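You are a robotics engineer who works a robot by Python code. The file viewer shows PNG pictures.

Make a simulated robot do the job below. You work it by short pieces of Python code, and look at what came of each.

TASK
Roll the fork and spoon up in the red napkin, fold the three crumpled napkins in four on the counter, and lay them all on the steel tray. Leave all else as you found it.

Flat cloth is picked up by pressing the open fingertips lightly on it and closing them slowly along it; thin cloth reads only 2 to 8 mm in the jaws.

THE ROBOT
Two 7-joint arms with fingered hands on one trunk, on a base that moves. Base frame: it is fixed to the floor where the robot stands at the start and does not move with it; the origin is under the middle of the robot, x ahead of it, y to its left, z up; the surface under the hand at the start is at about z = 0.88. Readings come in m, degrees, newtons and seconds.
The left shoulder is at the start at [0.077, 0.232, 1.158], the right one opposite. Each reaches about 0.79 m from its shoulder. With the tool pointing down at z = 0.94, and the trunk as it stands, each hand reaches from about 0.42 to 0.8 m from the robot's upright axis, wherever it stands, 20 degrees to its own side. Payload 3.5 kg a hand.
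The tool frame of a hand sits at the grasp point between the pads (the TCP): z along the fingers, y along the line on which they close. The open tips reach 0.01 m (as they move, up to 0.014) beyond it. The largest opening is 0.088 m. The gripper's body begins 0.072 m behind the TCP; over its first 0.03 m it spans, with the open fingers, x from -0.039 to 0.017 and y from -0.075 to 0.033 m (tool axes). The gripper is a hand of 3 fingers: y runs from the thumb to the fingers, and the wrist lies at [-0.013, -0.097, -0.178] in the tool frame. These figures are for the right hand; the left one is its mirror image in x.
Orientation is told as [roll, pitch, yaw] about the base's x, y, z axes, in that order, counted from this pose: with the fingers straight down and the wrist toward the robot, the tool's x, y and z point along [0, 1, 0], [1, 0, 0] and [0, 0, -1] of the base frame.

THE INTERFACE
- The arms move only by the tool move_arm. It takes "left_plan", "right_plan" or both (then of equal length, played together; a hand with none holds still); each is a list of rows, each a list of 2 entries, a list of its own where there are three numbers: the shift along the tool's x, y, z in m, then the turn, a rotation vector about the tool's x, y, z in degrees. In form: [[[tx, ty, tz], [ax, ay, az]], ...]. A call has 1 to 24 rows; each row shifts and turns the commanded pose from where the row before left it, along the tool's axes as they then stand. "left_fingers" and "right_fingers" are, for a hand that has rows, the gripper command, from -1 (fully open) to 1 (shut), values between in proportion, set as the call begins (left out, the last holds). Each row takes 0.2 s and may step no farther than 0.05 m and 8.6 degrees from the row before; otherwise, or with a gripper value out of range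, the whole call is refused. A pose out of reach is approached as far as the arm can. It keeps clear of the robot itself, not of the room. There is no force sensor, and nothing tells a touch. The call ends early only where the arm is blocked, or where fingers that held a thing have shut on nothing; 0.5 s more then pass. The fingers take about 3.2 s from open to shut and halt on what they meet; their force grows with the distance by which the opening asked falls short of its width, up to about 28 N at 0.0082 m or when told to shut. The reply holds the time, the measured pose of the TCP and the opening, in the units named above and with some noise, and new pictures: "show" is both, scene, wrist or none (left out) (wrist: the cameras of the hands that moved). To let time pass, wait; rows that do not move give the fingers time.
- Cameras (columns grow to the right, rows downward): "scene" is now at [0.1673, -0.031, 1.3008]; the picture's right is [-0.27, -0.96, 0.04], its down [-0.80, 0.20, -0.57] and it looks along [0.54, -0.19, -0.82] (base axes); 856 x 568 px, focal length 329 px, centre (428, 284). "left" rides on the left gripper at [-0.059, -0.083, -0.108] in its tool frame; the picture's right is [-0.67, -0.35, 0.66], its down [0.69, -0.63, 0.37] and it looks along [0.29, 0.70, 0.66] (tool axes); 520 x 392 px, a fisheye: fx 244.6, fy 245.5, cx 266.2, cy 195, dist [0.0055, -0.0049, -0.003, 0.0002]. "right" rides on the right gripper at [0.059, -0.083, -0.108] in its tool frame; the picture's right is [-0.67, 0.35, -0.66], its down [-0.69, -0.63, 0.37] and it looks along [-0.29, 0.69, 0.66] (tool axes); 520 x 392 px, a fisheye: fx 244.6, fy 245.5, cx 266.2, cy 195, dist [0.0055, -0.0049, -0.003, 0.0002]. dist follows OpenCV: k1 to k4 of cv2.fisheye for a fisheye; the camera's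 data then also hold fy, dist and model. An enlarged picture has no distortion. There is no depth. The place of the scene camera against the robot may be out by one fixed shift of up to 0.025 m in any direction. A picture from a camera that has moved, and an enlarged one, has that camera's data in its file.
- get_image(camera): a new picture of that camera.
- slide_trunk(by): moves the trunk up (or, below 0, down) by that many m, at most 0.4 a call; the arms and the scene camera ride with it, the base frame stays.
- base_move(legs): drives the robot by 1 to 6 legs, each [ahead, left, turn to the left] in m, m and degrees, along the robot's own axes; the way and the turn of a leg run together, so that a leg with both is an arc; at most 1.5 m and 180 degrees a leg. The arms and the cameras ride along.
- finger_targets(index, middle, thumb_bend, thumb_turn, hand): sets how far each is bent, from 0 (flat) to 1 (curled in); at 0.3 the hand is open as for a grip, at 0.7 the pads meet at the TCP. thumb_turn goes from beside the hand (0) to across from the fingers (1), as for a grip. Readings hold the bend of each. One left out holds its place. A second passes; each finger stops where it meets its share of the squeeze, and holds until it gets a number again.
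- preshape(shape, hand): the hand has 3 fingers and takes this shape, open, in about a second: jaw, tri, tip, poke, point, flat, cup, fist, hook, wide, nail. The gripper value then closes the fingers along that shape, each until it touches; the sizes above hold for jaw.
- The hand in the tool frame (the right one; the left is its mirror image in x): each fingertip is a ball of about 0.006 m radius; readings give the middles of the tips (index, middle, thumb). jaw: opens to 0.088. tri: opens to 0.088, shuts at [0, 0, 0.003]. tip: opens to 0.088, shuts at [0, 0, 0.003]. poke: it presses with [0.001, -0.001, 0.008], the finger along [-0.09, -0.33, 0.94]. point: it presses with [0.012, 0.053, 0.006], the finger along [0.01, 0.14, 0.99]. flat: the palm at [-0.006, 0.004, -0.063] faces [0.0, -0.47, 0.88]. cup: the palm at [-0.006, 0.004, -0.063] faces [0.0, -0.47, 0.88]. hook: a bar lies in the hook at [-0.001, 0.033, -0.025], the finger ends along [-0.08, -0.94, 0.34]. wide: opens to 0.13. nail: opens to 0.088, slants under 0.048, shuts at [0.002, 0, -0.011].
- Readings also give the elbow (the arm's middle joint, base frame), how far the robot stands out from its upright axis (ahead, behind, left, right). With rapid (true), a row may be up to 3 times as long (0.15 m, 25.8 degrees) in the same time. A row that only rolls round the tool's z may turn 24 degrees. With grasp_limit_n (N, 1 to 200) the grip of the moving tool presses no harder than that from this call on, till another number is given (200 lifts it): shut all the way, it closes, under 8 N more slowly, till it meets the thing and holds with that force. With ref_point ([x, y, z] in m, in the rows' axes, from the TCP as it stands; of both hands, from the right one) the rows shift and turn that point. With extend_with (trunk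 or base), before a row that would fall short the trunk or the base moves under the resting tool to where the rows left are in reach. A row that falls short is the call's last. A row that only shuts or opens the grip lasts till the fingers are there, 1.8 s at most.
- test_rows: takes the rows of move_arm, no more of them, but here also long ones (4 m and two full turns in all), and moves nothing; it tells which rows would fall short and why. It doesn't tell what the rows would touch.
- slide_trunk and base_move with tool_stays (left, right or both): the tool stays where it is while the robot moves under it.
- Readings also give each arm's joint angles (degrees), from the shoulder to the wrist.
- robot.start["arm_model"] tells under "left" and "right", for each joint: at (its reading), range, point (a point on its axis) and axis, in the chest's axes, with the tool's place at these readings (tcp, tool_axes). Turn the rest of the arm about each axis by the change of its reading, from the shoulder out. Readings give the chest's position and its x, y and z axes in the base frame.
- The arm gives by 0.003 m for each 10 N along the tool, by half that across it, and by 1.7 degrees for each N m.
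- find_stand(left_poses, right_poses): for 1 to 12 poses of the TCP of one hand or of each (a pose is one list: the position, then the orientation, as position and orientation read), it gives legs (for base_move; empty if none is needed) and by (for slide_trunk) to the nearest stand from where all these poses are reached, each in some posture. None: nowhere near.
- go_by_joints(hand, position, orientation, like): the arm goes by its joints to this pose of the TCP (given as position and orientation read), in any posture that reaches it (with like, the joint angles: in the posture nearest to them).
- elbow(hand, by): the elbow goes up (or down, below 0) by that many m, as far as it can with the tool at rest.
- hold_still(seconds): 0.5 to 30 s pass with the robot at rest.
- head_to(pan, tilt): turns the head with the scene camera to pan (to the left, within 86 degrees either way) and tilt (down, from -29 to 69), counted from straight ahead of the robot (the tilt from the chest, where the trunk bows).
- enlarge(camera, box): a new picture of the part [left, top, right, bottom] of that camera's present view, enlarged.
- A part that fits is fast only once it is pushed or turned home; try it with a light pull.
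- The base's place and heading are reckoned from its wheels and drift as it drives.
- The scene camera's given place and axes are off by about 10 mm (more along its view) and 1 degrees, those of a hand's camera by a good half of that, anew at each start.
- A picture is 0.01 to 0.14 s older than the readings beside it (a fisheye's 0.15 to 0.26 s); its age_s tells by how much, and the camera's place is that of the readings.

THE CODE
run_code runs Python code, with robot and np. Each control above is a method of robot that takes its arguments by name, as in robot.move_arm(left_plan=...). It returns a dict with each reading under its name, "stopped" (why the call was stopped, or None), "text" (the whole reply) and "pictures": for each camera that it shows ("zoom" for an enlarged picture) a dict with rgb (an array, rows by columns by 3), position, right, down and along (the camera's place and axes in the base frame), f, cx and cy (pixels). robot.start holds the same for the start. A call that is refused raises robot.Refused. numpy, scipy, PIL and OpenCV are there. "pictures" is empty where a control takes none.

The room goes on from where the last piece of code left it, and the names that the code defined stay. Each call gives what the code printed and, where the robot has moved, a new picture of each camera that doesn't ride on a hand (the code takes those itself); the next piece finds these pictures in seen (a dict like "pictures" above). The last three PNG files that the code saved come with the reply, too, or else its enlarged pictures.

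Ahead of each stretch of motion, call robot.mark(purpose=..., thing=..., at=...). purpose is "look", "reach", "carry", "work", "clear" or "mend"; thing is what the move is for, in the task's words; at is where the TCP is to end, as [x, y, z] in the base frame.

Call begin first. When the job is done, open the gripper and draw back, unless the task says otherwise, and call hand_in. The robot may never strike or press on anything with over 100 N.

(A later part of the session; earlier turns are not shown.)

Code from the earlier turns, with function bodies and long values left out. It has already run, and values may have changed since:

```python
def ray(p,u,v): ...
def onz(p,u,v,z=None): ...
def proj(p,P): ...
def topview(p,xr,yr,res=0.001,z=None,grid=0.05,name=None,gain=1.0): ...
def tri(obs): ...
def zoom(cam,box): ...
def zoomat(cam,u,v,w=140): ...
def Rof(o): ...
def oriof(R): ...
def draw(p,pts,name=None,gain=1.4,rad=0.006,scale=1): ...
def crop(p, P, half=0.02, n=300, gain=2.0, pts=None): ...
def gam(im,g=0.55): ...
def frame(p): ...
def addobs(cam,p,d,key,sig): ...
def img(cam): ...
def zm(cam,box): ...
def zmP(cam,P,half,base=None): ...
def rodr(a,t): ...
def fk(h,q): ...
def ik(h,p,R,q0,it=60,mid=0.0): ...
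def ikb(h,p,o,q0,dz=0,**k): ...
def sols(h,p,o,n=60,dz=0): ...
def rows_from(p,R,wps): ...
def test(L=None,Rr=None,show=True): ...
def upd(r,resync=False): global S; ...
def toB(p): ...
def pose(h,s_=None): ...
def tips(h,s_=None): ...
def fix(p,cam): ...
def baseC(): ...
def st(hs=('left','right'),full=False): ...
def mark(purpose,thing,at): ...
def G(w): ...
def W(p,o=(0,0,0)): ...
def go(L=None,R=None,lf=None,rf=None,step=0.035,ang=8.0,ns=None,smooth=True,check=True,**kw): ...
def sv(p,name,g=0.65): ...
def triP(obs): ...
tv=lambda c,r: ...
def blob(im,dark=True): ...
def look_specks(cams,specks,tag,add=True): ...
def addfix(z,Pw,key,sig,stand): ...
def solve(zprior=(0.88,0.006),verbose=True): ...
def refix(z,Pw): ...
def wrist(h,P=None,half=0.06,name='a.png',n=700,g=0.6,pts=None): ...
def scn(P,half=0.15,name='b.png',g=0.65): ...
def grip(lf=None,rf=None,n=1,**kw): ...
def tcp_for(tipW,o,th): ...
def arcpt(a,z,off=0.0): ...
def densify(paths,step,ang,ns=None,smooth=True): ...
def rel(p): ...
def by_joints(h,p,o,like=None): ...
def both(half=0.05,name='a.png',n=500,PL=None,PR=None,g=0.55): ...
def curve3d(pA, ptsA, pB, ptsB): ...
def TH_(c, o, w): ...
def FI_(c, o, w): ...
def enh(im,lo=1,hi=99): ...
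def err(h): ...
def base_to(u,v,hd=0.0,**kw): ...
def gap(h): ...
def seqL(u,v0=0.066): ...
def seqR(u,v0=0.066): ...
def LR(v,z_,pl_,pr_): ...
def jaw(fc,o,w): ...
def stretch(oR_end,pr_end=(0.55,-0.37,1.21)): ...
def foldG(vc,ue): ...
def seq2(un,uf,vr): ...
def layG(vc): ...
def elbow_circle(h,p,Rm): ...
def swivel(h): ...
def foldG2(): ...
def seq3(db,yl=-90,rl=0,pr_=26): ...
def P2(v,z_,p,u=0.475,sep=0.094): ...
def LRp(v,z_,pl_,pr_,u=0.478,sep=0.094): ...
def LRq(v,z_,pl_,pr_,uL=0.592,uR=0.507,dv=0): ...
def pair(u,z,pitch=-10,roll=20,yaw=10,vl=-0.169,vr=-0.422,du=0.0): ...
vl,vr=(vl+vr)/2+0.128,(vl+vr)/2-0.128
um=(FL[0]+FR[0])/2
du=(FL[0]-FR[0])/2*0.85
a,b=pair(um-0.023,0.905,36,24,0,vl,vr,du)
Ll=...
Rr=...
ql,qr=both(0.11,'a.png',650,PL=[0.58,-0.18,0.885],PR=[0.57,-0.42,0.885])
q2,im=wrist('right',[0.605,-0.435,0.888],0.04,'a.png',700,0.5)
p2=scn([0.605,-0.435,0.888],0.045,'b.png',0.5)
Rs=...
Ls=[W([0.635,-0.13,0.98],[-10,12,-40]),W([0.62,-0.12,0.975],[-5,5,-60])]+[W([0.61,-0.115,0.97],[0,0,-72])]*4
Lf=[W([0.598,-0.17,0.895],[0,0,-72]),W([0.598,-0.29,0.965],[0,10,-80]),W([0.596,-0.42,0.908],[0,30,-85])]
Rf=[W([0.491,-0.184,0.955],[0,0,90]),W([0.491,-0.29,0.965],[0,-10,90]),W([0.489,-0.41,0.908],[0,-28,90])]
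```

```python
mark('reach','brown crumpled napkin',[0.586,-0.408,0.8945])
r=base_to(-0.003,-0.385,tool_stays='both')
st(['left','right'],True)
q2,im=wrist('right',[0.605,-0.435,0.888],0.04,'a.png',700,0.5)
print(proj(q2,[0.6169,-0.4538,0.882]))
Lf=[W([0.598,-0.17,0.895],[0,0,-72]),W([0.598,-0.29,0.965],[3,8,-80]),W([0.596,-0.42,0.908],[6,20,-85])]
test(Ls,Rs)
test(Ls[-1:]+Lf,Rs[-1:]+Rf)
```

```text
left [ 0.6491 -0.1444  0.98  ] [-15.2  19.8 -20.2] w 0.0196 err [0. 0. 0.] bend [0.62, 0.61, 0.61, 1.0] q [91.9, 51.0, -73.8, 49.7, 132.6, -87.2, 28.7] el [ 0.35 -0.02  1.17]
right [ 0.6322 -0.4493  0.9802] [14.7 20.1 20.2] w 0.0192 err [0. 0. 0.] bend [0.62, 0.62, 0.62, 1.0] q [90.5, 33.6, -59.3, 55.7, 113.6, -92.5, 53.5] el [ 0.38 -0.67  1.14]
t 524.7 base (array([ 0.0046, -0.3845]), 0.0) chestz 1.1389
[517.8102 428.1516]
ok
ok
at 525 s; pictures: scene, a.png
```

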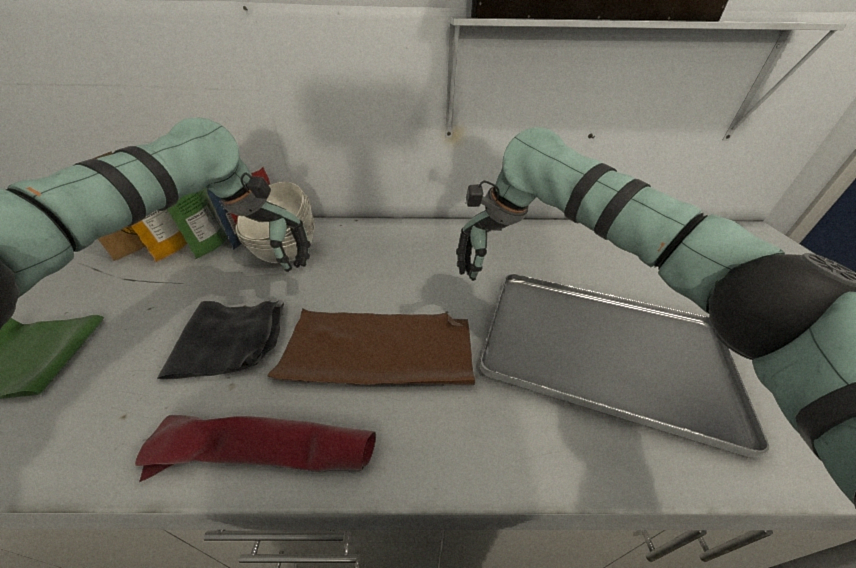

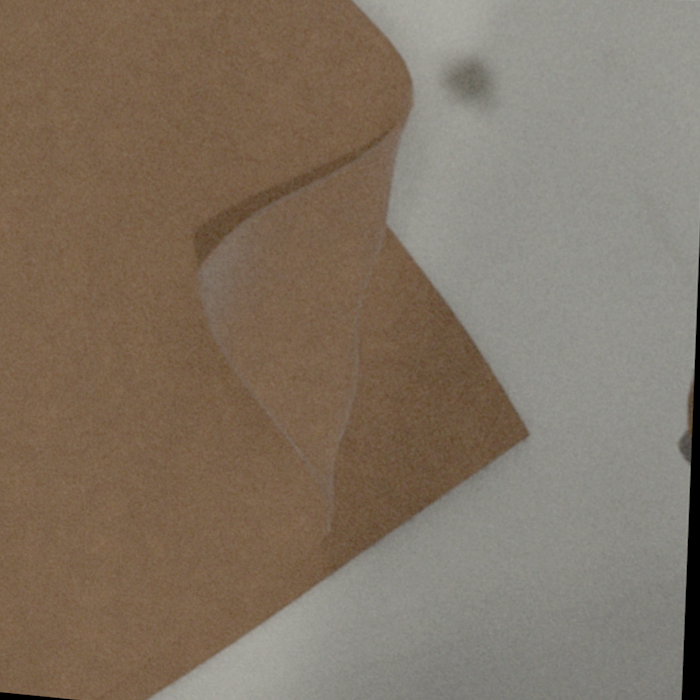

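```python
Rs=[W([0.588,-0.408,0.935],[3,5,35]),W([0.582,-0.404,0.8945],[0,0,40]),W([0.630,-0.457,0.8925],[0,0,40]),W([0.636,-0.463,0.925],[0,0,44])]
Ls=[W([0.635,-0.13,0.98],[-10,12,-40]),W([0.62,-0.12,0.975],[-5,5,-58]),W([0.61,-0.115,0.97],[0,0,-72]),W([0.61,-0.115,0.97],[0,0,-72])]
mark('work','brown crumpled napkin',Rs[2][0])
go(L=Ls,R=Rs,rf=G(0.008),lf=G(0.05),ns=[3,3,6,2],smooth=False)
st(['left','right'],True)
q2,im=wrist('right',[0.605,-0.435,0.888],0.05,'a.png',700,0.5)
pS=scn([0.55,-0.30,0.90],0.22,'b.png',0.55)
```

```text
left [ 0.6099 -0.1149  0.9703] [ -0.1  -0.2 -71.7] w 0.0482 err [-0.1  0.1  0.3] bend [0.48, 0.47, 0.49, 1.0] q [75.3, 61.0, -53.0, 65.7, 138.0, -87.2, -30.2] el [0.31 0.05 1.13]
right [ 0.6361 -0.4632  0.9247] [ 0.1  0.  44.1] w 0.0068 err [ 0.1 -0.2 -0.3] bend [0.66, 0.66, 0.67, 1.0] q [77.2, 41.0, -56.6, 75.4, 92.9, -68.0, 21.8] el [ 0.36 -0.73  1.09]
t 528.6 base (array([ 0.0046, -0.3846]), 0.0) chestz 1.1389
at 529 s; pictures: scene, a.png, b.png
```

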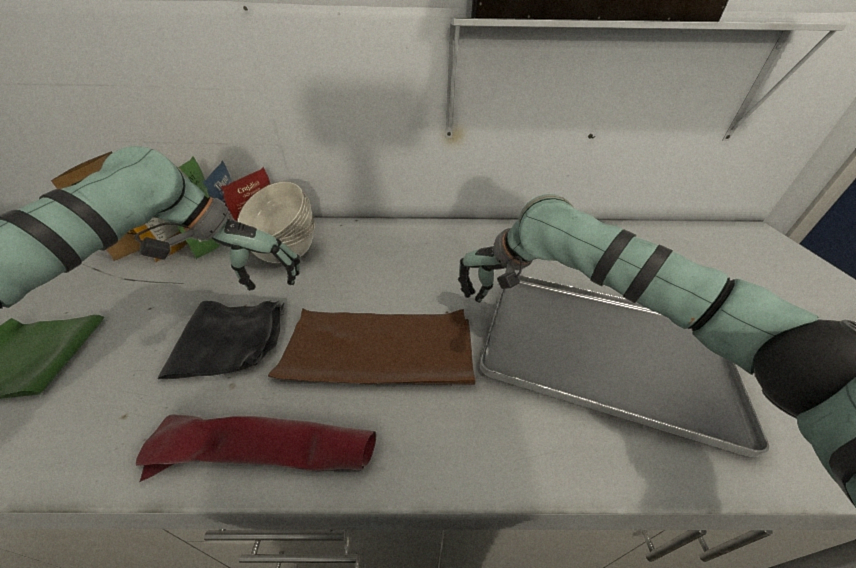

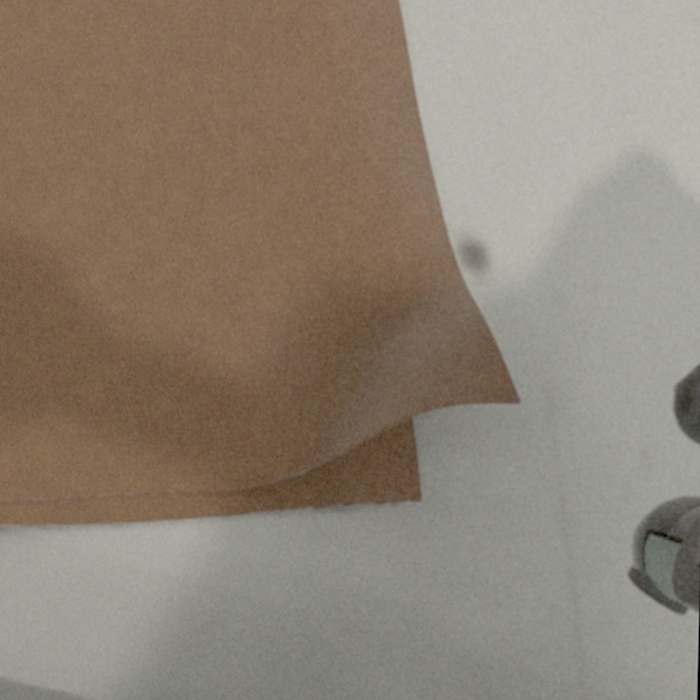

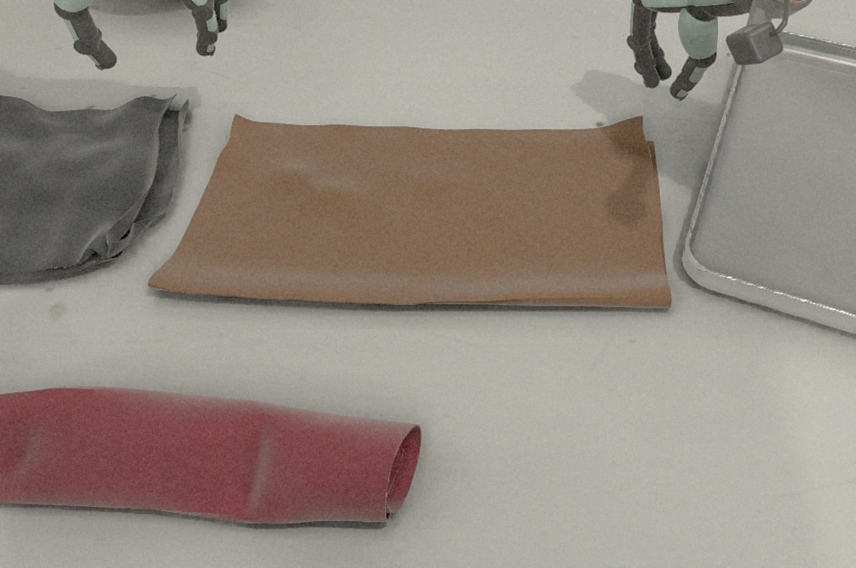

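```python
Rs=[W([0.56,-0.33,0.955],[0,0,68]),W([0.492,-0.185,0.935],[0,0,88]),W([0.491,-0.169,0.912],[0,0,90])]
mark('reach','brown crumpled napkin',[0.491,-0.169,0.888])
go(R=Rs,rf=G(0.038),ns=[5,5,2])
st(['left','right'],True); print(tips('right'))
q2,im=wrist('right',[0.495,-0.165,0.888],0.055,'a.png',700,0.5)
ql,im=wrist('left',[0.55,-0.16,0.888],0.10,'c.png',700,0.5)
pS=scn([0.52,-0.17,0.90],0.1,'b.png',0.55)
```

```text
left [ 0.6098 -0.1146  0.9702] [ -0.1  -0.2 -71.7] w 0.0482 err [-0.2  0.4  0.2] bend [0.48, 0.47, 0.49, 1.0] q [75.3, 60.9, -53.0, 65.8, 138.0, -87.1, -30.1] el [0.31 0.05 1.13]
right [ 0.4921 -0.1685  0.911 ] [ 0.1  0.1 90. ] w 0.0362 err [ 1.1  0.5 -1. ] bend [0.52, 0.52, 0.53, 1.0] q [87.6, 0.7, -57.6, 52.8, 103.4, -72.8, -8.5] el [ 0.35 -0.51  1.08]
t 531.8 base (array([ 0.0046, -0.3846]), 0.0) chestz 1.1389
[[ 0.488  -0.1435  0.9075]
 [ 0.5011 -0.1433  0.9074]
 [ 0.4928 -0.1931  0.9086]]
at 532 s; pictures: scene, a.png, c.png, b.png
```

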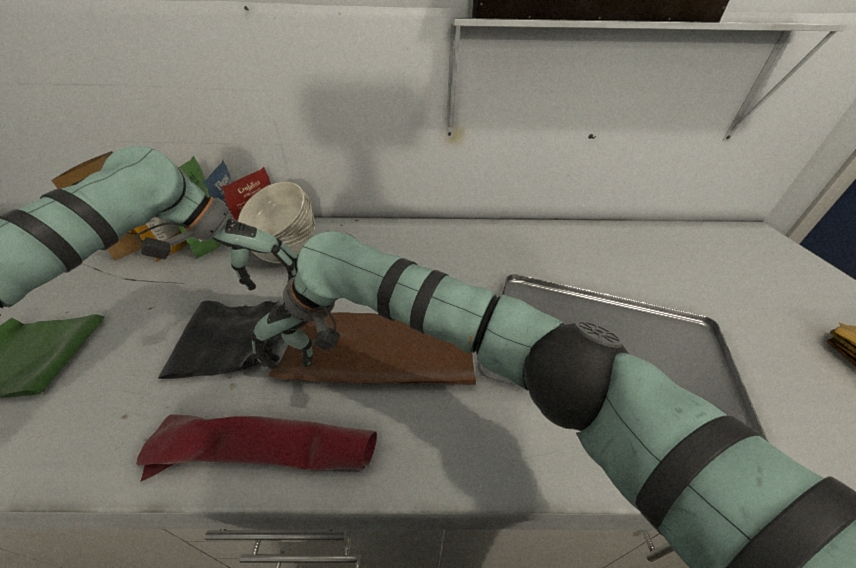

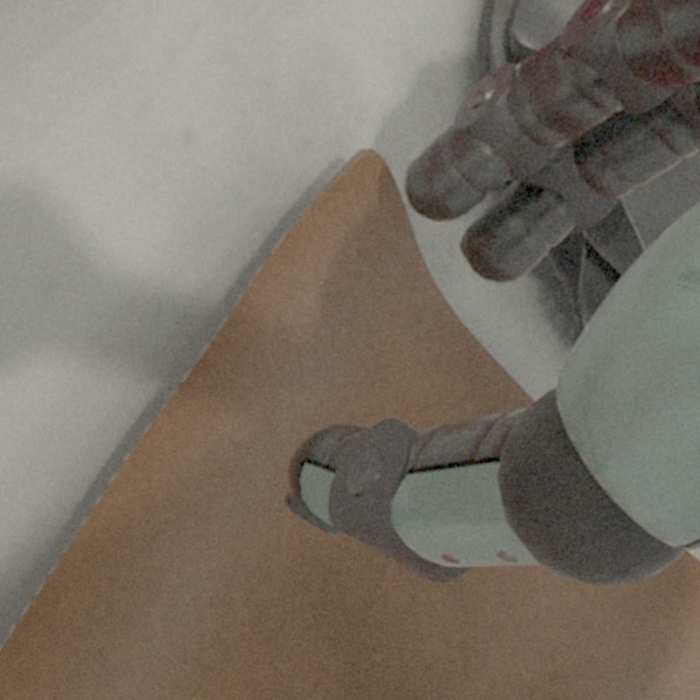

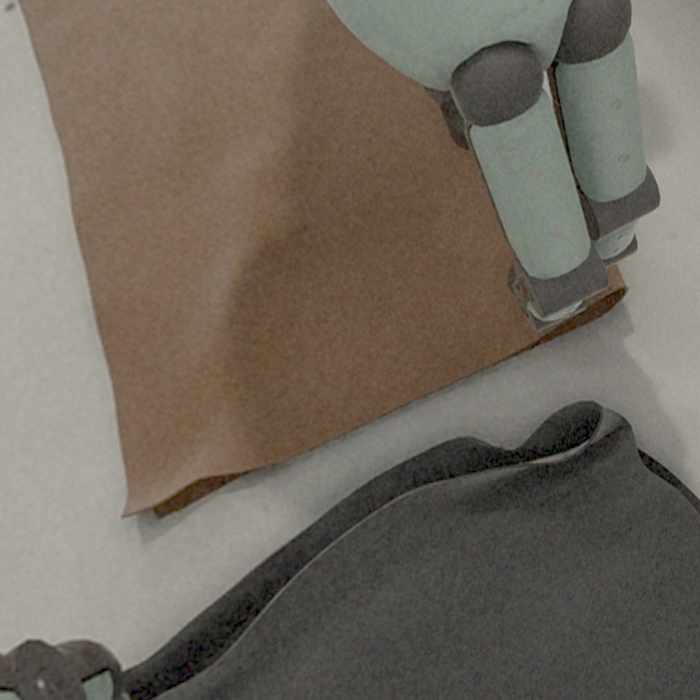

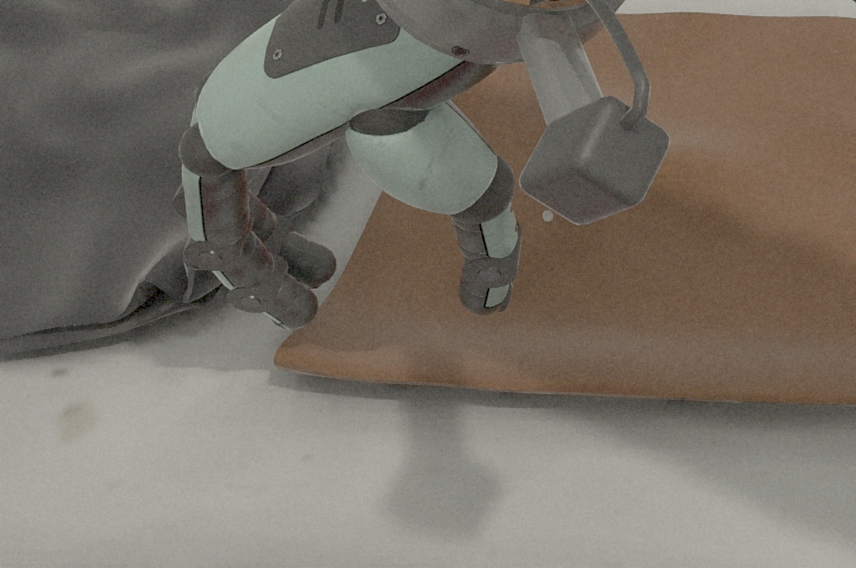

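```python
print('corner',tri([(q2,370,150),(ql,626,290),(pS,275,360)]))
print('edge R',[onz(q2,x,y,0.884) for x,y in ((445,298),(530,402))])
print('edge L',[onz(ql,x,y,0.884) for x,y in ((530,350),(400,402),(245,472))])
print('bottom far corner',onz(ql,160,518,0.882),'top far',onz(ql,122,517,0.89))
print('crease',[onz(q2,x,y,0.889) for x,y in ((300,215),(185,375),(50,575))])
```

```text
corner (array([ 0.4802, -0.1369,  0.8945]), array([0.0019, 0.002 , 0.0033]))
edge R [array([ 0.509 , -0.1399,  0.884 ]), array([ 0.535 , -0.1431,  0.884 ])]
edge L [array([ 0.5059, -0.1369,  0.884 ]), array([ 0.5436, -0.1403,  0.884 ]), array([ 0.5922, -0.1425,  0.884 ])]
bottom far corner [ 0.6217 -0.1425  0.882 ] top far [ 0.6288 -0.1445  0.89  ]
crease [array([ 0.4758, -0.1534,  0.889 ]), array([ 0.4735, -0.1879,  0.889 ]), array([ 0.4722, -0.2211,  0.889 ])]
at 532 s; pictures: none, as the robot has not moved
```

```python
oR=[0,0,90]
P0=np.array([0.4885,-0.1715,0.8885])
mark('work','brown crumpled napkin',[0.49,-0.21,0.953])
go(R=[W(P0,oR)],ns=[3])
print(tips('right'))
go(R=[W(P0+[0,-0.016,0],oR)],rf=1,ns=[6],smooth=False,grasp_limit_n=15)
grip(rf=1)
print(gap('right'))
go(R=[W([0.489,-0.191,0.915],oR),W([0.490,-0.210,0.950],oR)],ns=[2,3])
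print(gap('right'))
q2,im=wrist('right',pose('right')[0],0.055,'a.png',700,0.5)
ql,im=wrist('left',[0.56,-0.17,0.90],0.10,'c.png',700,0.5)
pS=scn([0.54,-0.19,0.90],0.12,'b.png',0.55)
```

```text
[[ 0.485  -0.146   0.8876]
 [ 0.4982 -0.1457  0.8886]
 [ 0.4898 -0.1956  0.8887]]
[13.3 13.4]
[13.3 13.4]
at 537 s; pictures: scene, a.png, c.png, b.png
```

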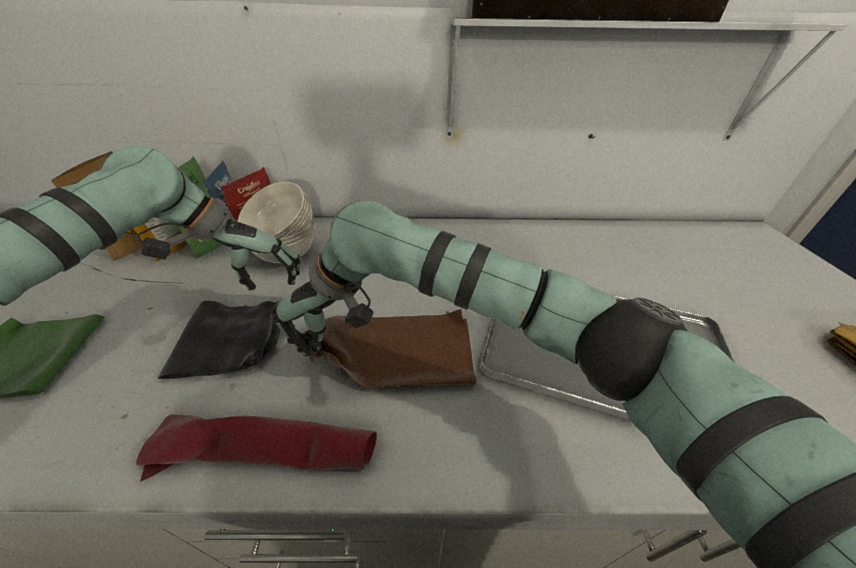

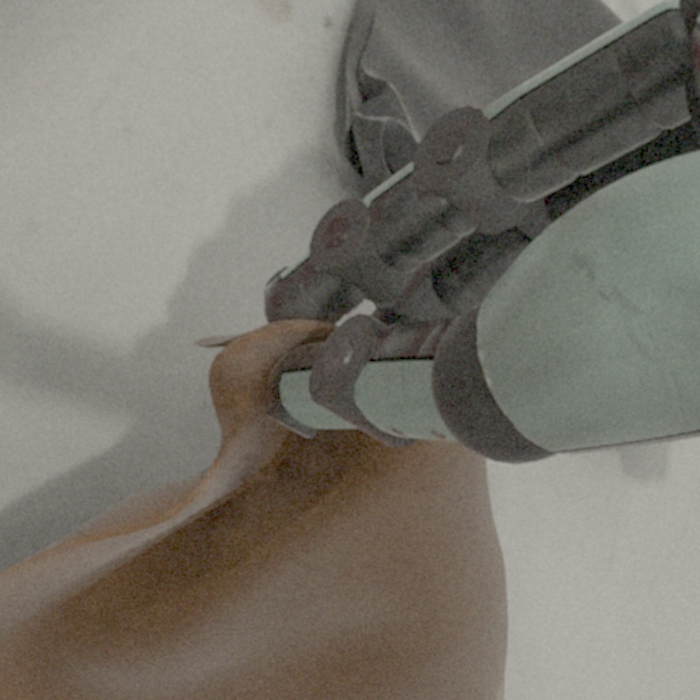

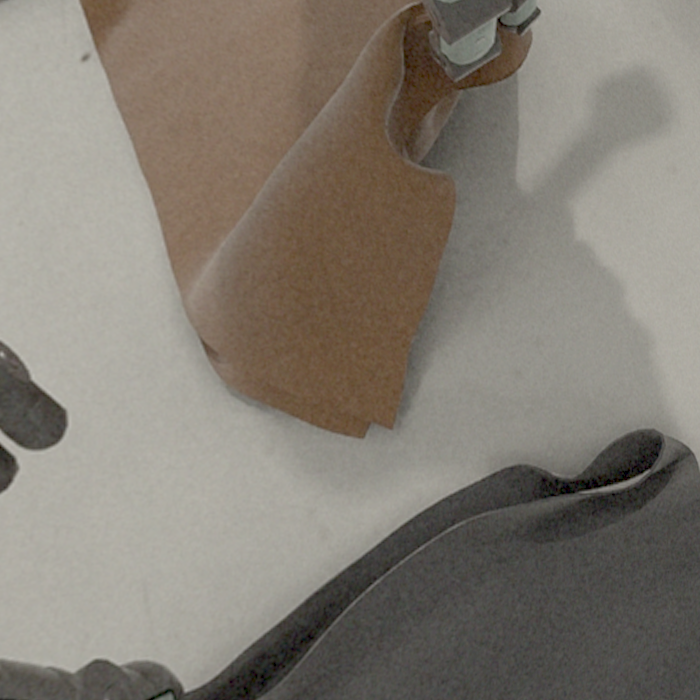

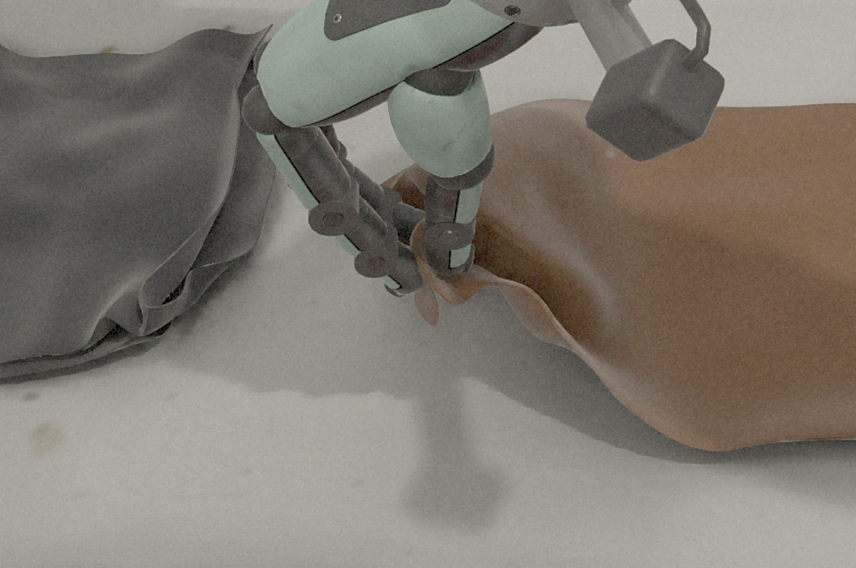

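```python
for nm,(x,y) in dict(topc=(363,437),botc=(394,429),e1=(300,420),e2=(225,385),e3=(200,345),e4=(187,305),e5=(150,190),l1=(408,350),l2=(435,270),l3=(453,190),l4=(410,162)).items():
    print(nm,onz(ql,x,y,0.883),onz(ql,x,y,0.90),onz(ql,x,y,0.92))
print(ql['position'],pose('right')[0])
q3,im=wrist('left',[0.565,-0.175,0.89],0.055,'a.png',700,0.45)
q4,im=wrist('right',[0.565,-0.175,0.89],0.08,'c.png',700,0.45)
p3=scn([0.565,-0.175,0.89],0.06,'b.png',0.5)
```

```text
topc [ 0.5694 -0.152   0.883 ] [ 0.5656 -0.1435  0.9   ] [ 0.5612 -0.1334  0.92  ]
botc [ 0.5599 -0.1498  0.883 ] [ 0.5571 -0.1415  0.9   ] [ 0.5536 -0.1316  0.92  ]
e1 [ 0.586 -0.167  0.883] [ 0.5808 -0.1571  0.9   ] [ 0.5746 -0.1455  0.92  ]
e2 [ 0.6067 -0.1921  0.883 ] [ 0.5996 -0.18    0.9   ] [ 0.5912 -0.1657  0.92  ]
e3 [ 0.6116 -0.2122  0.883 ] [ 0.6041 -0.1982  0.9   ] [ 0.5952 -0.1818  0.92  ]
e4 [ 0.6125 -0.2314  0.883 ] [ 0.6049 -0.2157  0.9   ] [ 0.5959 -0.1973  0.92  ]
e5 [ 0.6154 -0.2966  0.883 ] [ 0.6075 -0.2751  0.9   ] [ 0.5983 -0.2498  0.92  ]
l1 [ 0.5466 -0.1713  0.883 ] [ 0.5449 -0.161   0.9   ] [ 0.5429 -0.1489  0.92  ]
l2 [ 0.5283 -0.1928  0.883 ] [ 0.5282 -0.1806  0.9   ] [ 0.5282 -0.1662  0.92  ]
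l3 [ 0.5109 -0.2179  0.883 ] [ 0.5124 -0.2034  0.9   ] [ 0.5142 -0.1864  0.92  ]
l4 [ 0.5186 -0.2384  0.883 ] [ 0.5194 -0.2221  0.9   ] [ 0.5203 -0.2029  0.92  ]
[ 0.5277 -0.0568  1.0724] [ 0.4912 -0.2105  0.9501]
at 537 s; pictures: a.png, c.png, b.png
```

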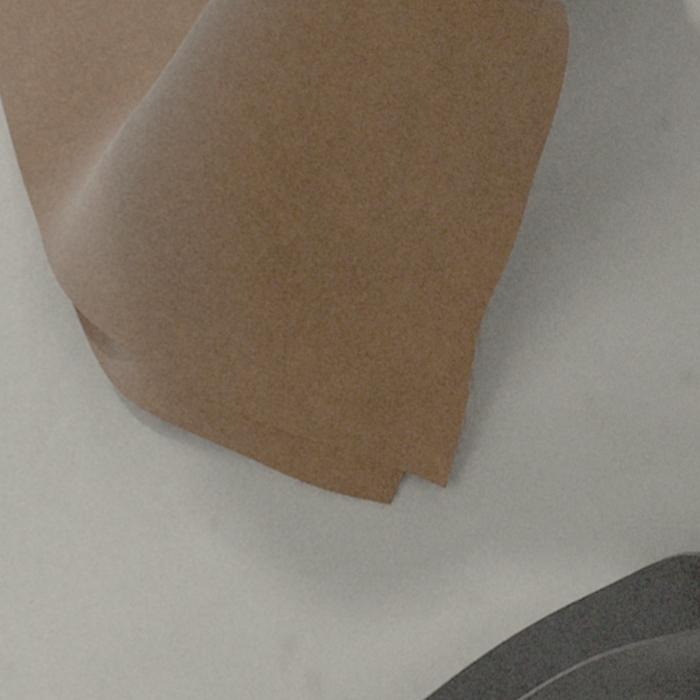

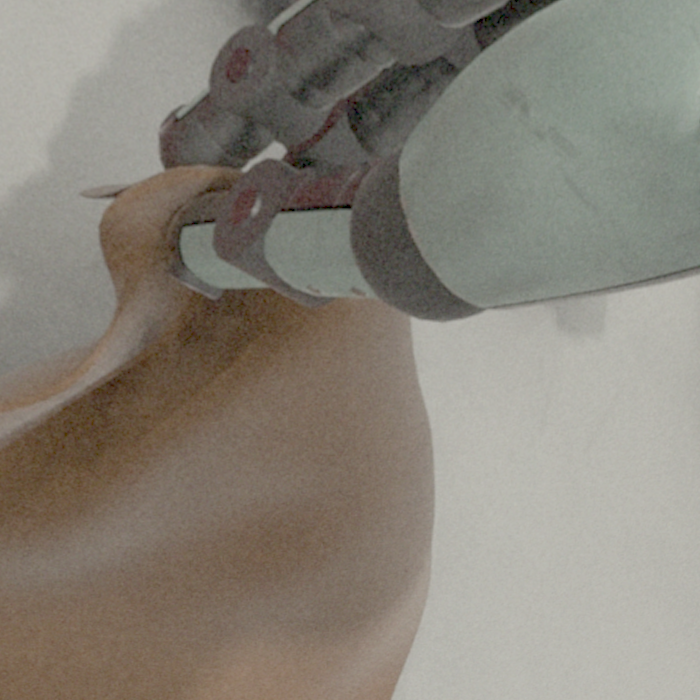

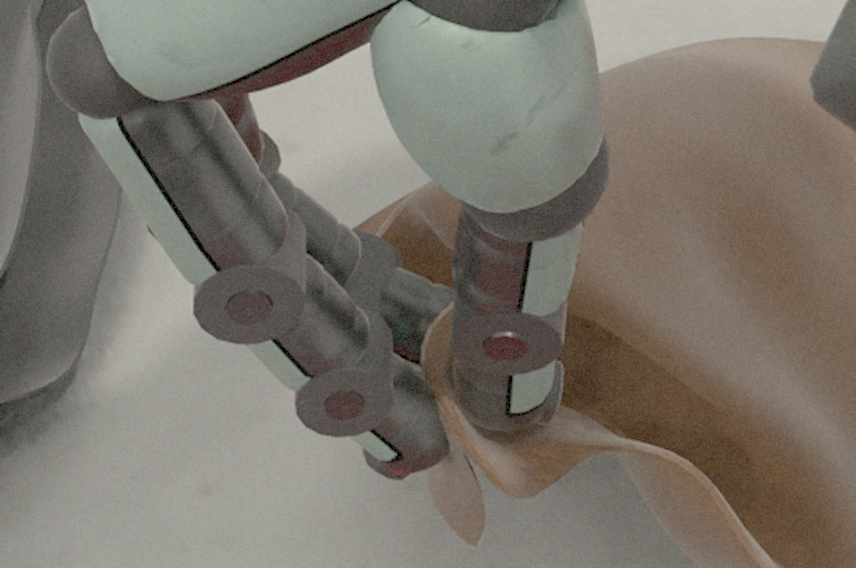

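```python
print(tri([(p3,355,228),(ql,453,190)]),tri([(p3,405,196),(ql,410,162)]))
qA=q3
oL=[0,-14,-78]; wl=0.05
Ls=[TH_([0.555,-0.095,0.94],[0,-8,-76],wl),TH_([0.538,-0.118,0.912],oL,wl)]
print(Ls[-1][0]); test(Ls,None)
Rm=Ls[-1][1]; print('cam',Ls[-1][0]+Rm@np.array([-0.059,-0.083,-0.108]),'fing',Ls[-1][0]+Rm@np.array([0,0.031,0.003]),'knuckle',Ls[-1][0]+Rm@np.array([0,0.045,-0.05]))
```

```text
(array([ 0.5222, -0.1805,  0.9364]), array([0.0092, 0.0092])) (array([ 0.5265, -0.1893,  0.9409]), array([0.007, 0.007]))
[ 0.5442 -0.147   0.922 ]
ok
cam [ 0.4643 -0.055   1.0067] fing [ 0.5506 -0.1772  0.9266] knuckle [ 0.5507 -0.1779  0.9814]
at 537 s; pictures: scene
```

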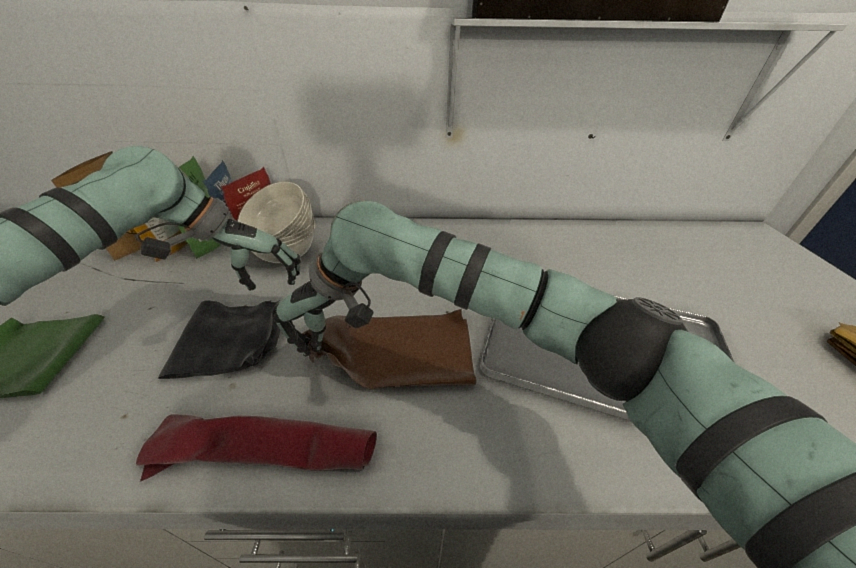

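```python
oL=[-8,-14,-74]; oR=[-12,-14,90]
Ls=[TH_([0.56,-0.10,0.945],[-4,-8,-73],wl),TH_([0.540,-0.124,0.918],oL,wl)]
Rs=[W([0.490,-0.210,0.950],[-7,-8,90]),W([0.490,-0.210,0.949],oR)]
test(Ls,Rs)
mark('reach','brown crumpled napkin',Ls[-1][0])
go(L=Ls,R=Rs,ns=[3,3])
st(['left','right'],True); print(tips('left'),gap('right'))
q3,im=wrist('left',[0.55,-0.175,0.90],0.06,'a.png',700,0.45)
p3=scn([0.54,-0.175,0.92],0.11,'b.png',0.5)
```

```text
ok
left [ 0.5486 -0.1524  0.928 ] [ -7.9 -14.  -73.8] w 0.0482 err [ 0.1 -0.   0. ] bend [0.48, 0.47, 0.49, 1.0] q [60.2, 64.6, -47.5, 79.3, 147.2, -76.6, -37.4] el [0.27 0.08 1.08]
right [ 0.4909 -0.2097  0.948 ] [-11.8 -13.8  90. ] w 0.0 err [ 0.9  0.3 -1. ] bend [0.7, 0.7, 0.7, 1.0] q [77.4, 17.3, -56.0, 84.6, 86.1, -59.2, -2.4] el [ 0.36 -0.61  1.05]
t 539.0 base (array([ 0.0046, -0.3846]), 0.0) chestz 1.1387
[[ 0.5522 -0.183   0.9328]
 [ 0.5647 -0.1797  0.931 ]
 [ 0.5397 -0.1241  0.918 ]] [13.3 12.6]
at 539 s; pictures: scene, a.png, b.png
```

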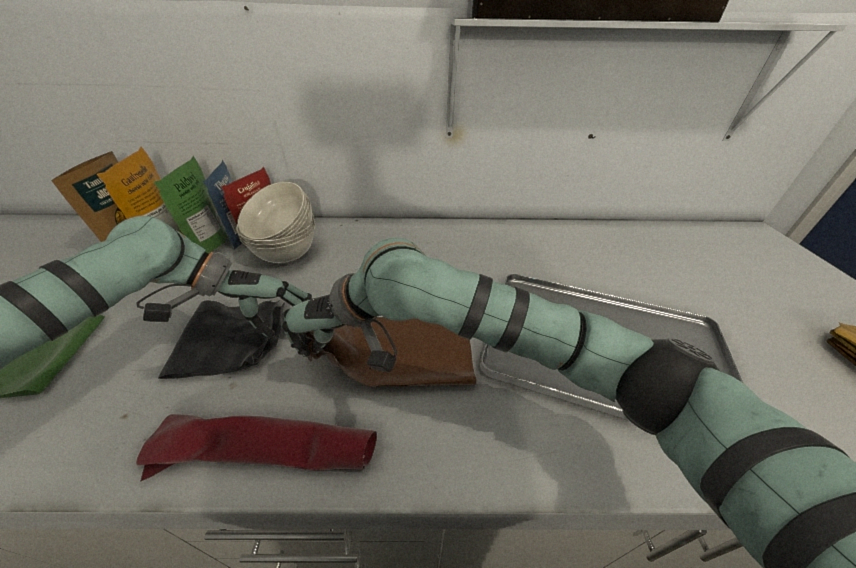

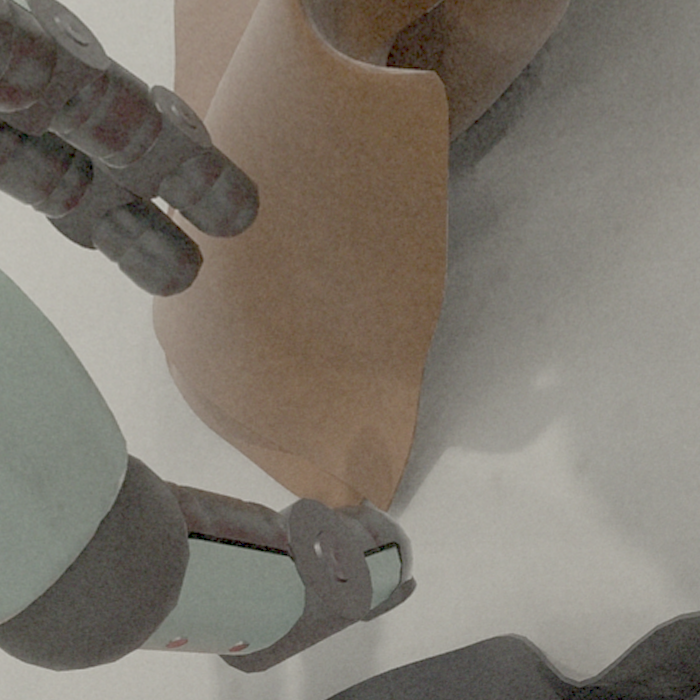

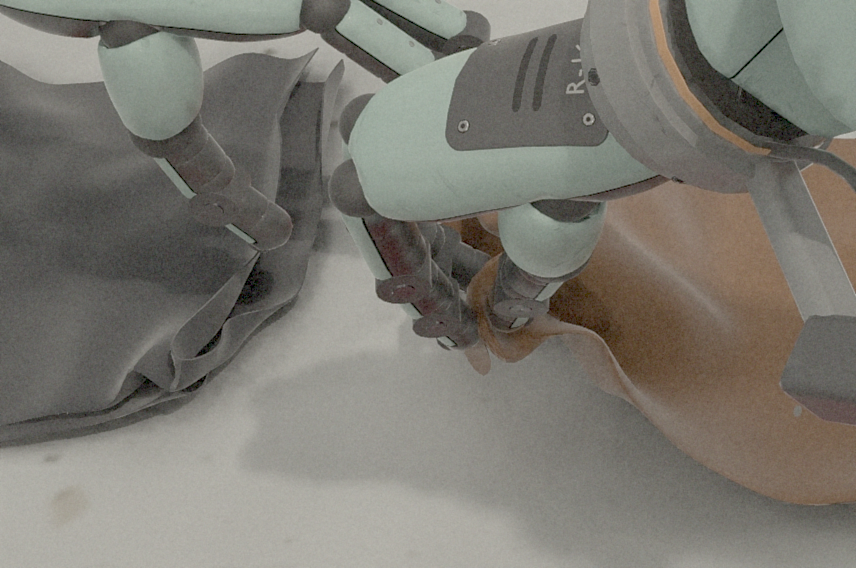

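```python
poly=[(380,530),(388,512),(405,465),(422,390),(432,340),(445,290),(448,180),(447,95),(432,70)]
print(curve3d(qA,[(446,488),(460,440),(470,390),(478,335),(500,280),(530,200),(550,130),(568,40)],q3,poly))
print('corner proj',proj(q3,[0.5599,-0.1498,0.883]),proj(q3,[0.5694,-0.152,0.883]))
print('far edge',[onz(q3,x,y,0.883) for x,y in ((300,497),(250,460),(195,412))])
print('left edge on plane',[onz(q3,x,y,0.883) for x,y in ((388,512),(405,465),(422,390))])
print('grey edge',[onz(q3,x,y,0.885) for x,y in ((340,695),(420,660),(510,634),(578,680))])
```

```text
[[ 0.5615 -0.1536  0.8762  0.0014]
 [ 0.5562 -0.1575  0.8796  0.    ]
 [ 0.5513 -0.1633  0.8816  0.0002]
 [ 0.5462 -0.1696  0.885   0.    ]
 [ 0.5389 -0.1714  0.8931  0.    ]
 [ 0.5294 -0.175   0.9027  0.    ]
 [ 0.5224 -0.1764  0.9134  0.0002]
 [ 0.5151 -0.1795  0.9247  0.    ]]
corner proj [367.5962 536.0952] [322.4072 542.0763]
far edge [array([ 0.5741, -0.1629,  0.883 ]), array([ 0.5861, -0.176 ,  0.883 ]), array([ 0.6016, -0.1946,  0.883 ])]
left edge on plane [array([ 0.5554, -0.1528,  0.883 ]), array([ 0.5512, -0.1606,  0.883 ]), array([ 0.5461, -0.1744,  0.883 ])]
grey edge [array([ 0.5658, -0.1233,  0.885 ]), array([ 0.5509, -0.1248,  0.885 ]), array([ 0.5355, -0.1245,  0.885 ]), array([ 0.5267, -0.1153,  0.885 ])]
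at 539 s; pictures: none, as the robot has not moved
```

```python
def hand_pts(h,P,Rm,w):
    sx=1 if h=='right' else -1
    yy=w/2+0.006
    pts=[]
    for x in (0.005,-0.009):
        for (y,z,r) in ((yy,0.003,0.007),(yy*0.8+0.014,-0.018,0.009),(yy*0.6+0.024,-0.04,0.01),(yy*0.3+0.022,-0.062,0.009),(0.02,-0.085,0.013)):
            pts.append((sx*x,y,z,r))
    for (y,z,r) in ((-yy,0.003,0.007),(-yy*0.85-0.008,-0.015,0.009),(-yy*0.6-0.022,-0.042,0.012),(-0.045,-0.065,0.018)):
        pts.append((0,y,z,r))
    pts+= [(-0.008*sx,-0.01,-0.095,0.026),(-0.01*sx,-0.045,-0.12,0.035),(-0.012*sx,-0.07,-0.145,0.042),(-0.013*sx,-0.097,-0.178,0.048),
           (0.063*sx,-0.092,-0.117,0.024),(0.045*sx,-0.085,-0.14,0.015),(0.06*sx,-0.10,-0.15,0.012)]
    a=np.array(pts); return P+a[:,:3]@Rm.T,a[:,3]
def clear(Lp,wl,Rp,wr):
    a,ra=hand_pts('left',*Lp,wl); b,rb=hand_pts('right',*Rp,wr)
    D=np.linalg.norm(a[:,None]-b[None],axis=2)-ra[:,None]-rb[None]
    i,j=np.unravel_index(D.argmin(),D.shape); return round(D.min(),4),int(i),int(j)
F=np.array([0.567,-0.203,0.8865])
for oR_ in ([-12,-14,90],[-12,-26,90]):
  Rp=W([0.488,-0.212,0.949],oR_)
  for oL_ in ([-8,0,-42],[-14,0,-42],[-14,0,-50],[-14,0,-60]):
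    print(oR_,oL_,clear(FI_(F,oL_,0.05),0.05,Rp,0),clear(FI_(F,oL_,0.002),0.002,Rp,0))
```

```text
[-12, -14, 90] [-8, 0, -42] (np.float64(0.0203), 18, 2) (np.float64(0.0003), 18, 2)
[-12, -14, 90] [-14, 0, -42] (np.float64(0.0259), 18, 2) (np.float64(0.0086), 18, 2)
[-12, -14, 90] [-14, 0, -50] (np.float64(0.037), 18, 2) (np.float64(0.0195), 18, 2)
[-12, -14, 90] [-14, 0, -60] (np.float64(0.052), 18, 2) (np.float64(0.032), 18, 7)
[-12, -26, 90] [-8, 0, -42] (np.float64(0.0267), 18, 2) (np.float64(0.0061), 18, 2)
[-12, -26, 90] [-14, 0, -42] (np.float64(0.033), 18, 2) (np.float64(0.0151), 18, 2)
[-12, -26, 90] [-14, 0, -50] (np.float64(0.0449), 18, 2) (np.float64(0.0268), 18, 2)
[-12, -26, 90] [-14, 0, -60] (np.float64(0.0604), 18, 2) (np.float64(0.0408), 18, 7)
at 539 s; pictures: none, as the robot has not moved
```

```python
F=np.array([0.567,-0.203,0.8875]); oL=[-14,0,-44]; oR=[-12,-22,90]
Ls=[FI_(F+[0.004,0.008,0.032],[-12,-4,-50],wl),FI_(F+[0.001,0.001,0.014],oL,wl),FI_(F,oL,wl)]
Rs=[W([0.490,-0.210,0.949],oR)]*3
test(Ls,Rs)
mark('reach','brown crumpled napkin',Ls[-1][0])
go(L=Ls,R=Rs,ns=[4,2,3])
st(['left','right'],True); print(tips('left'),gap('right'))
q3,im=wrist('left',[0.55,-0.18,0.895],0.05,'a.png',700,0.45)
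q4,im=wrist('right',[0.54,-0.20,0.90],0.08,'c.png',700,0.45)
```

```text
ok
left [ 0.5455 -0.181   0.8923] [-13.8  -0.4 -44.2] w 0.0482 err [ 0.5 -0.2  1.9] bend [0.48, 0.48, 0.49, 1.0] q [67.2, 68.2, -63.7, 93.1, 118.1, -53.2, 4.0] el [0.27 0.08 1.11]
right [ 0.4912 -0.2101  0.9483] [-11.9 -21.9  90. ] w 0.0 err [ 1.2 -0.1 -0.7] bend [0.7, 0.7, 0.7, 1.0] q [71.7, 18.2, -53.2, 86.9, 84.2, -52.0, -8.2] el [ 0.35 -0.63  1.02]
t 541.5 base (array([ 0.0046, -0.3845]), 0.0) chestz 1.1388
[[ 0.5632 -0.2055  0.8906]
 [ 0.5725 -0.1971  0.8872]
 [ 0.5225 -0.1599  0.8896]] [13.3 12.6]
at 541 s; pictures: scene, a.png, c.png
```

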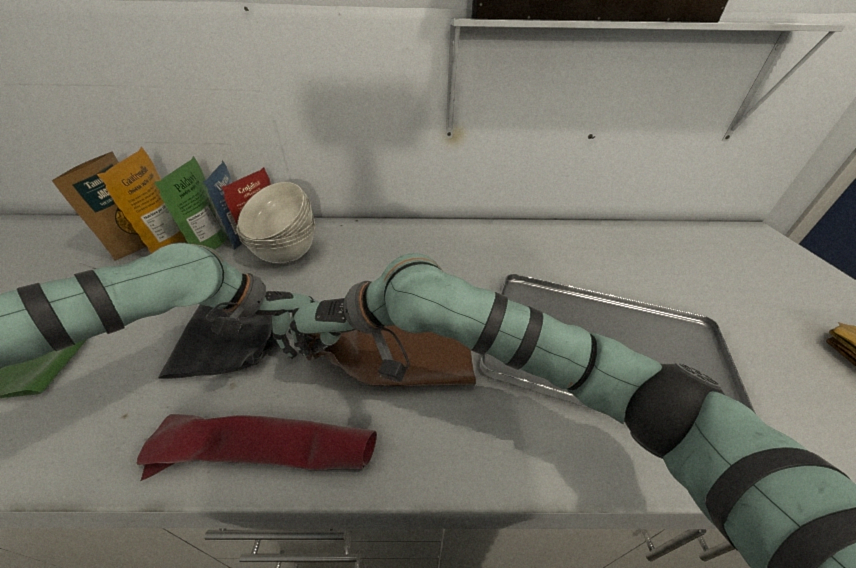

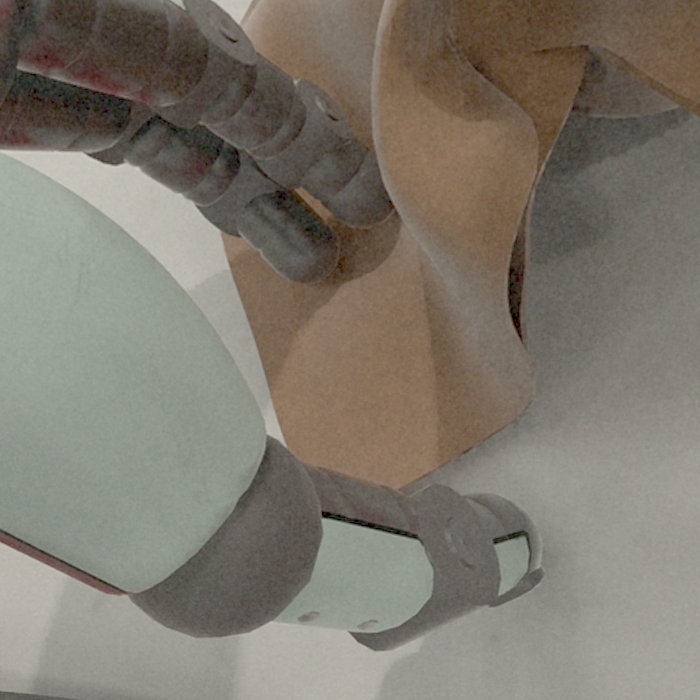

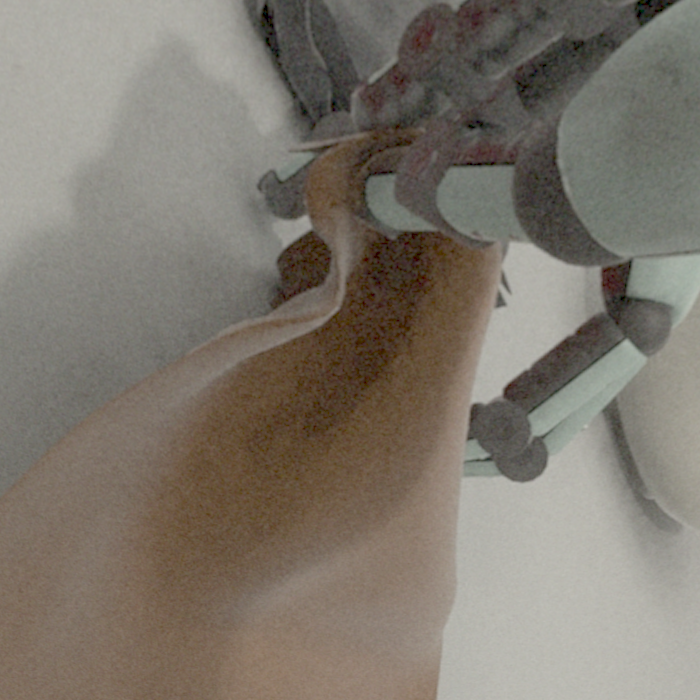

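```python
print([onz(q3,x,y,0.883) for x,y in ((400,487),(470,447),(520,415),(535,385),(437,400),(425,290),(222,235),(285,440))])
print(curve3d(q4,[(312,232),(290,245),(277,270),(278,300)],q3,[(470,447),(520,415),(535,385),(525,345),(527,250),(540,180),(585,50)]))
for p in ([0.53,-0.182,0.883],[0.525,-0.185,0.895],[0.5225,-0.16,0.8896]): print(proj(q3,p),proj(q4,p))
print(q3['position'])
p3=scn([0.53,-0.18,0.90],0.05,'b.png',0.45)
q5,im=wrist('right',[0.525,-0.18,0.895],0.035,'c.png',700,0.35)
```

```text
[array([ 0.5417, -0.1649,  0.883 ]), array([ 0.5331, -0.1731,  0.883 ]), array([ 0.5274, -0.1792,  0.883 ]), array([ 0.5267, -0.1839,  0.883 ]), array([ 0.5409, -0.1787,  0.883 ]), array([ 0.5499, -0.1954,  0.883 ]), array([ 0.597 , -0.2001,  0.883 ]), array([ 0.5649, -0.1668,  0.883 ])]
[[ 0.527  -0.1709  0.894   0.    ]
 [ 0.5237 -0.1768  0.8909  0.    ]
 [ 0.5289 -0.1774  0.8833  0.    ]
 [ 0.5286 -0.1882  0.8856  0.    ]]
[510.0105 393.1544] [276.1052 287.225 ]
[515.6906 346.2012] [303.1514 268.4349]
[486.1077 545.6865] [292.4203 194.9669]
[ 0.4639 -0.1482  1.0056]
at 541 s; pictures: b.png, c.png
```

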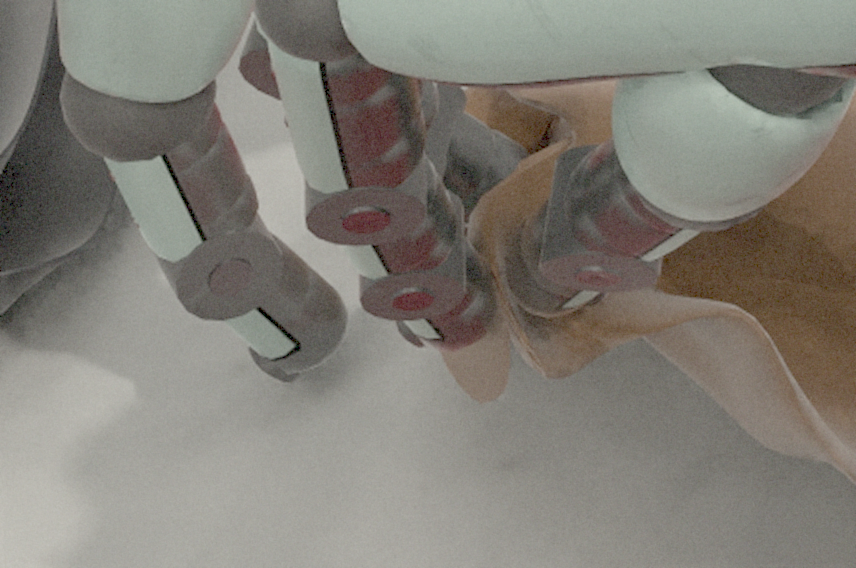

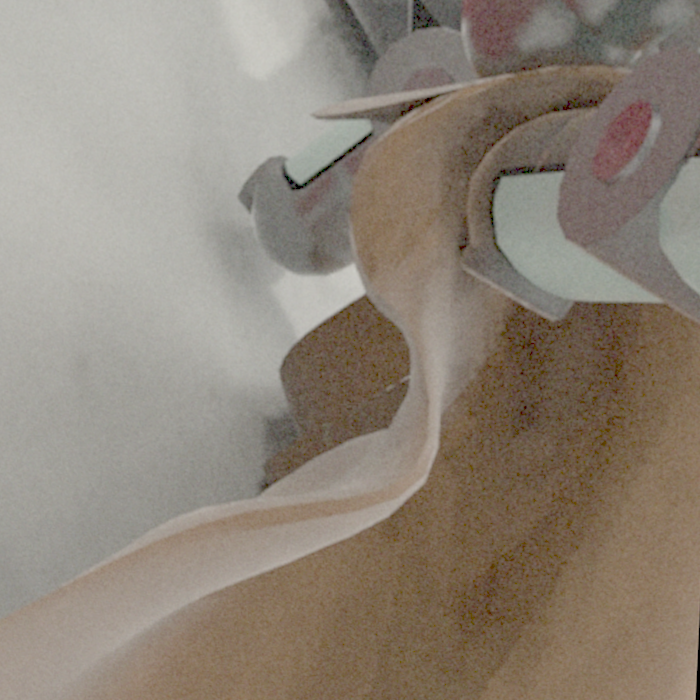

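```python
mark('work','brown crumpled napkin',[0.483,-0.211,0.958])
go(R=[W([0.483,-0.211,0.958],oR)],ns=[3])
print(tips('left'),gap('right'))
q3,im=wrist('left',[0.55,-0.18,0.895],0.05,'a.png',700,0.45)
q5,im=wrist('right',[0.53,-0.18,0.895],0.04,'c.png',700,0.35)
```

```text
[[ 0.5632 -0.2057  0.891 ]
 [ 0.5723 -0.1967  0.8878]
 [ 0.5226 -0.1601  0.89  ]] [12.3 12.7]
at 543 s; pictures: scene, a.png, c.png
```

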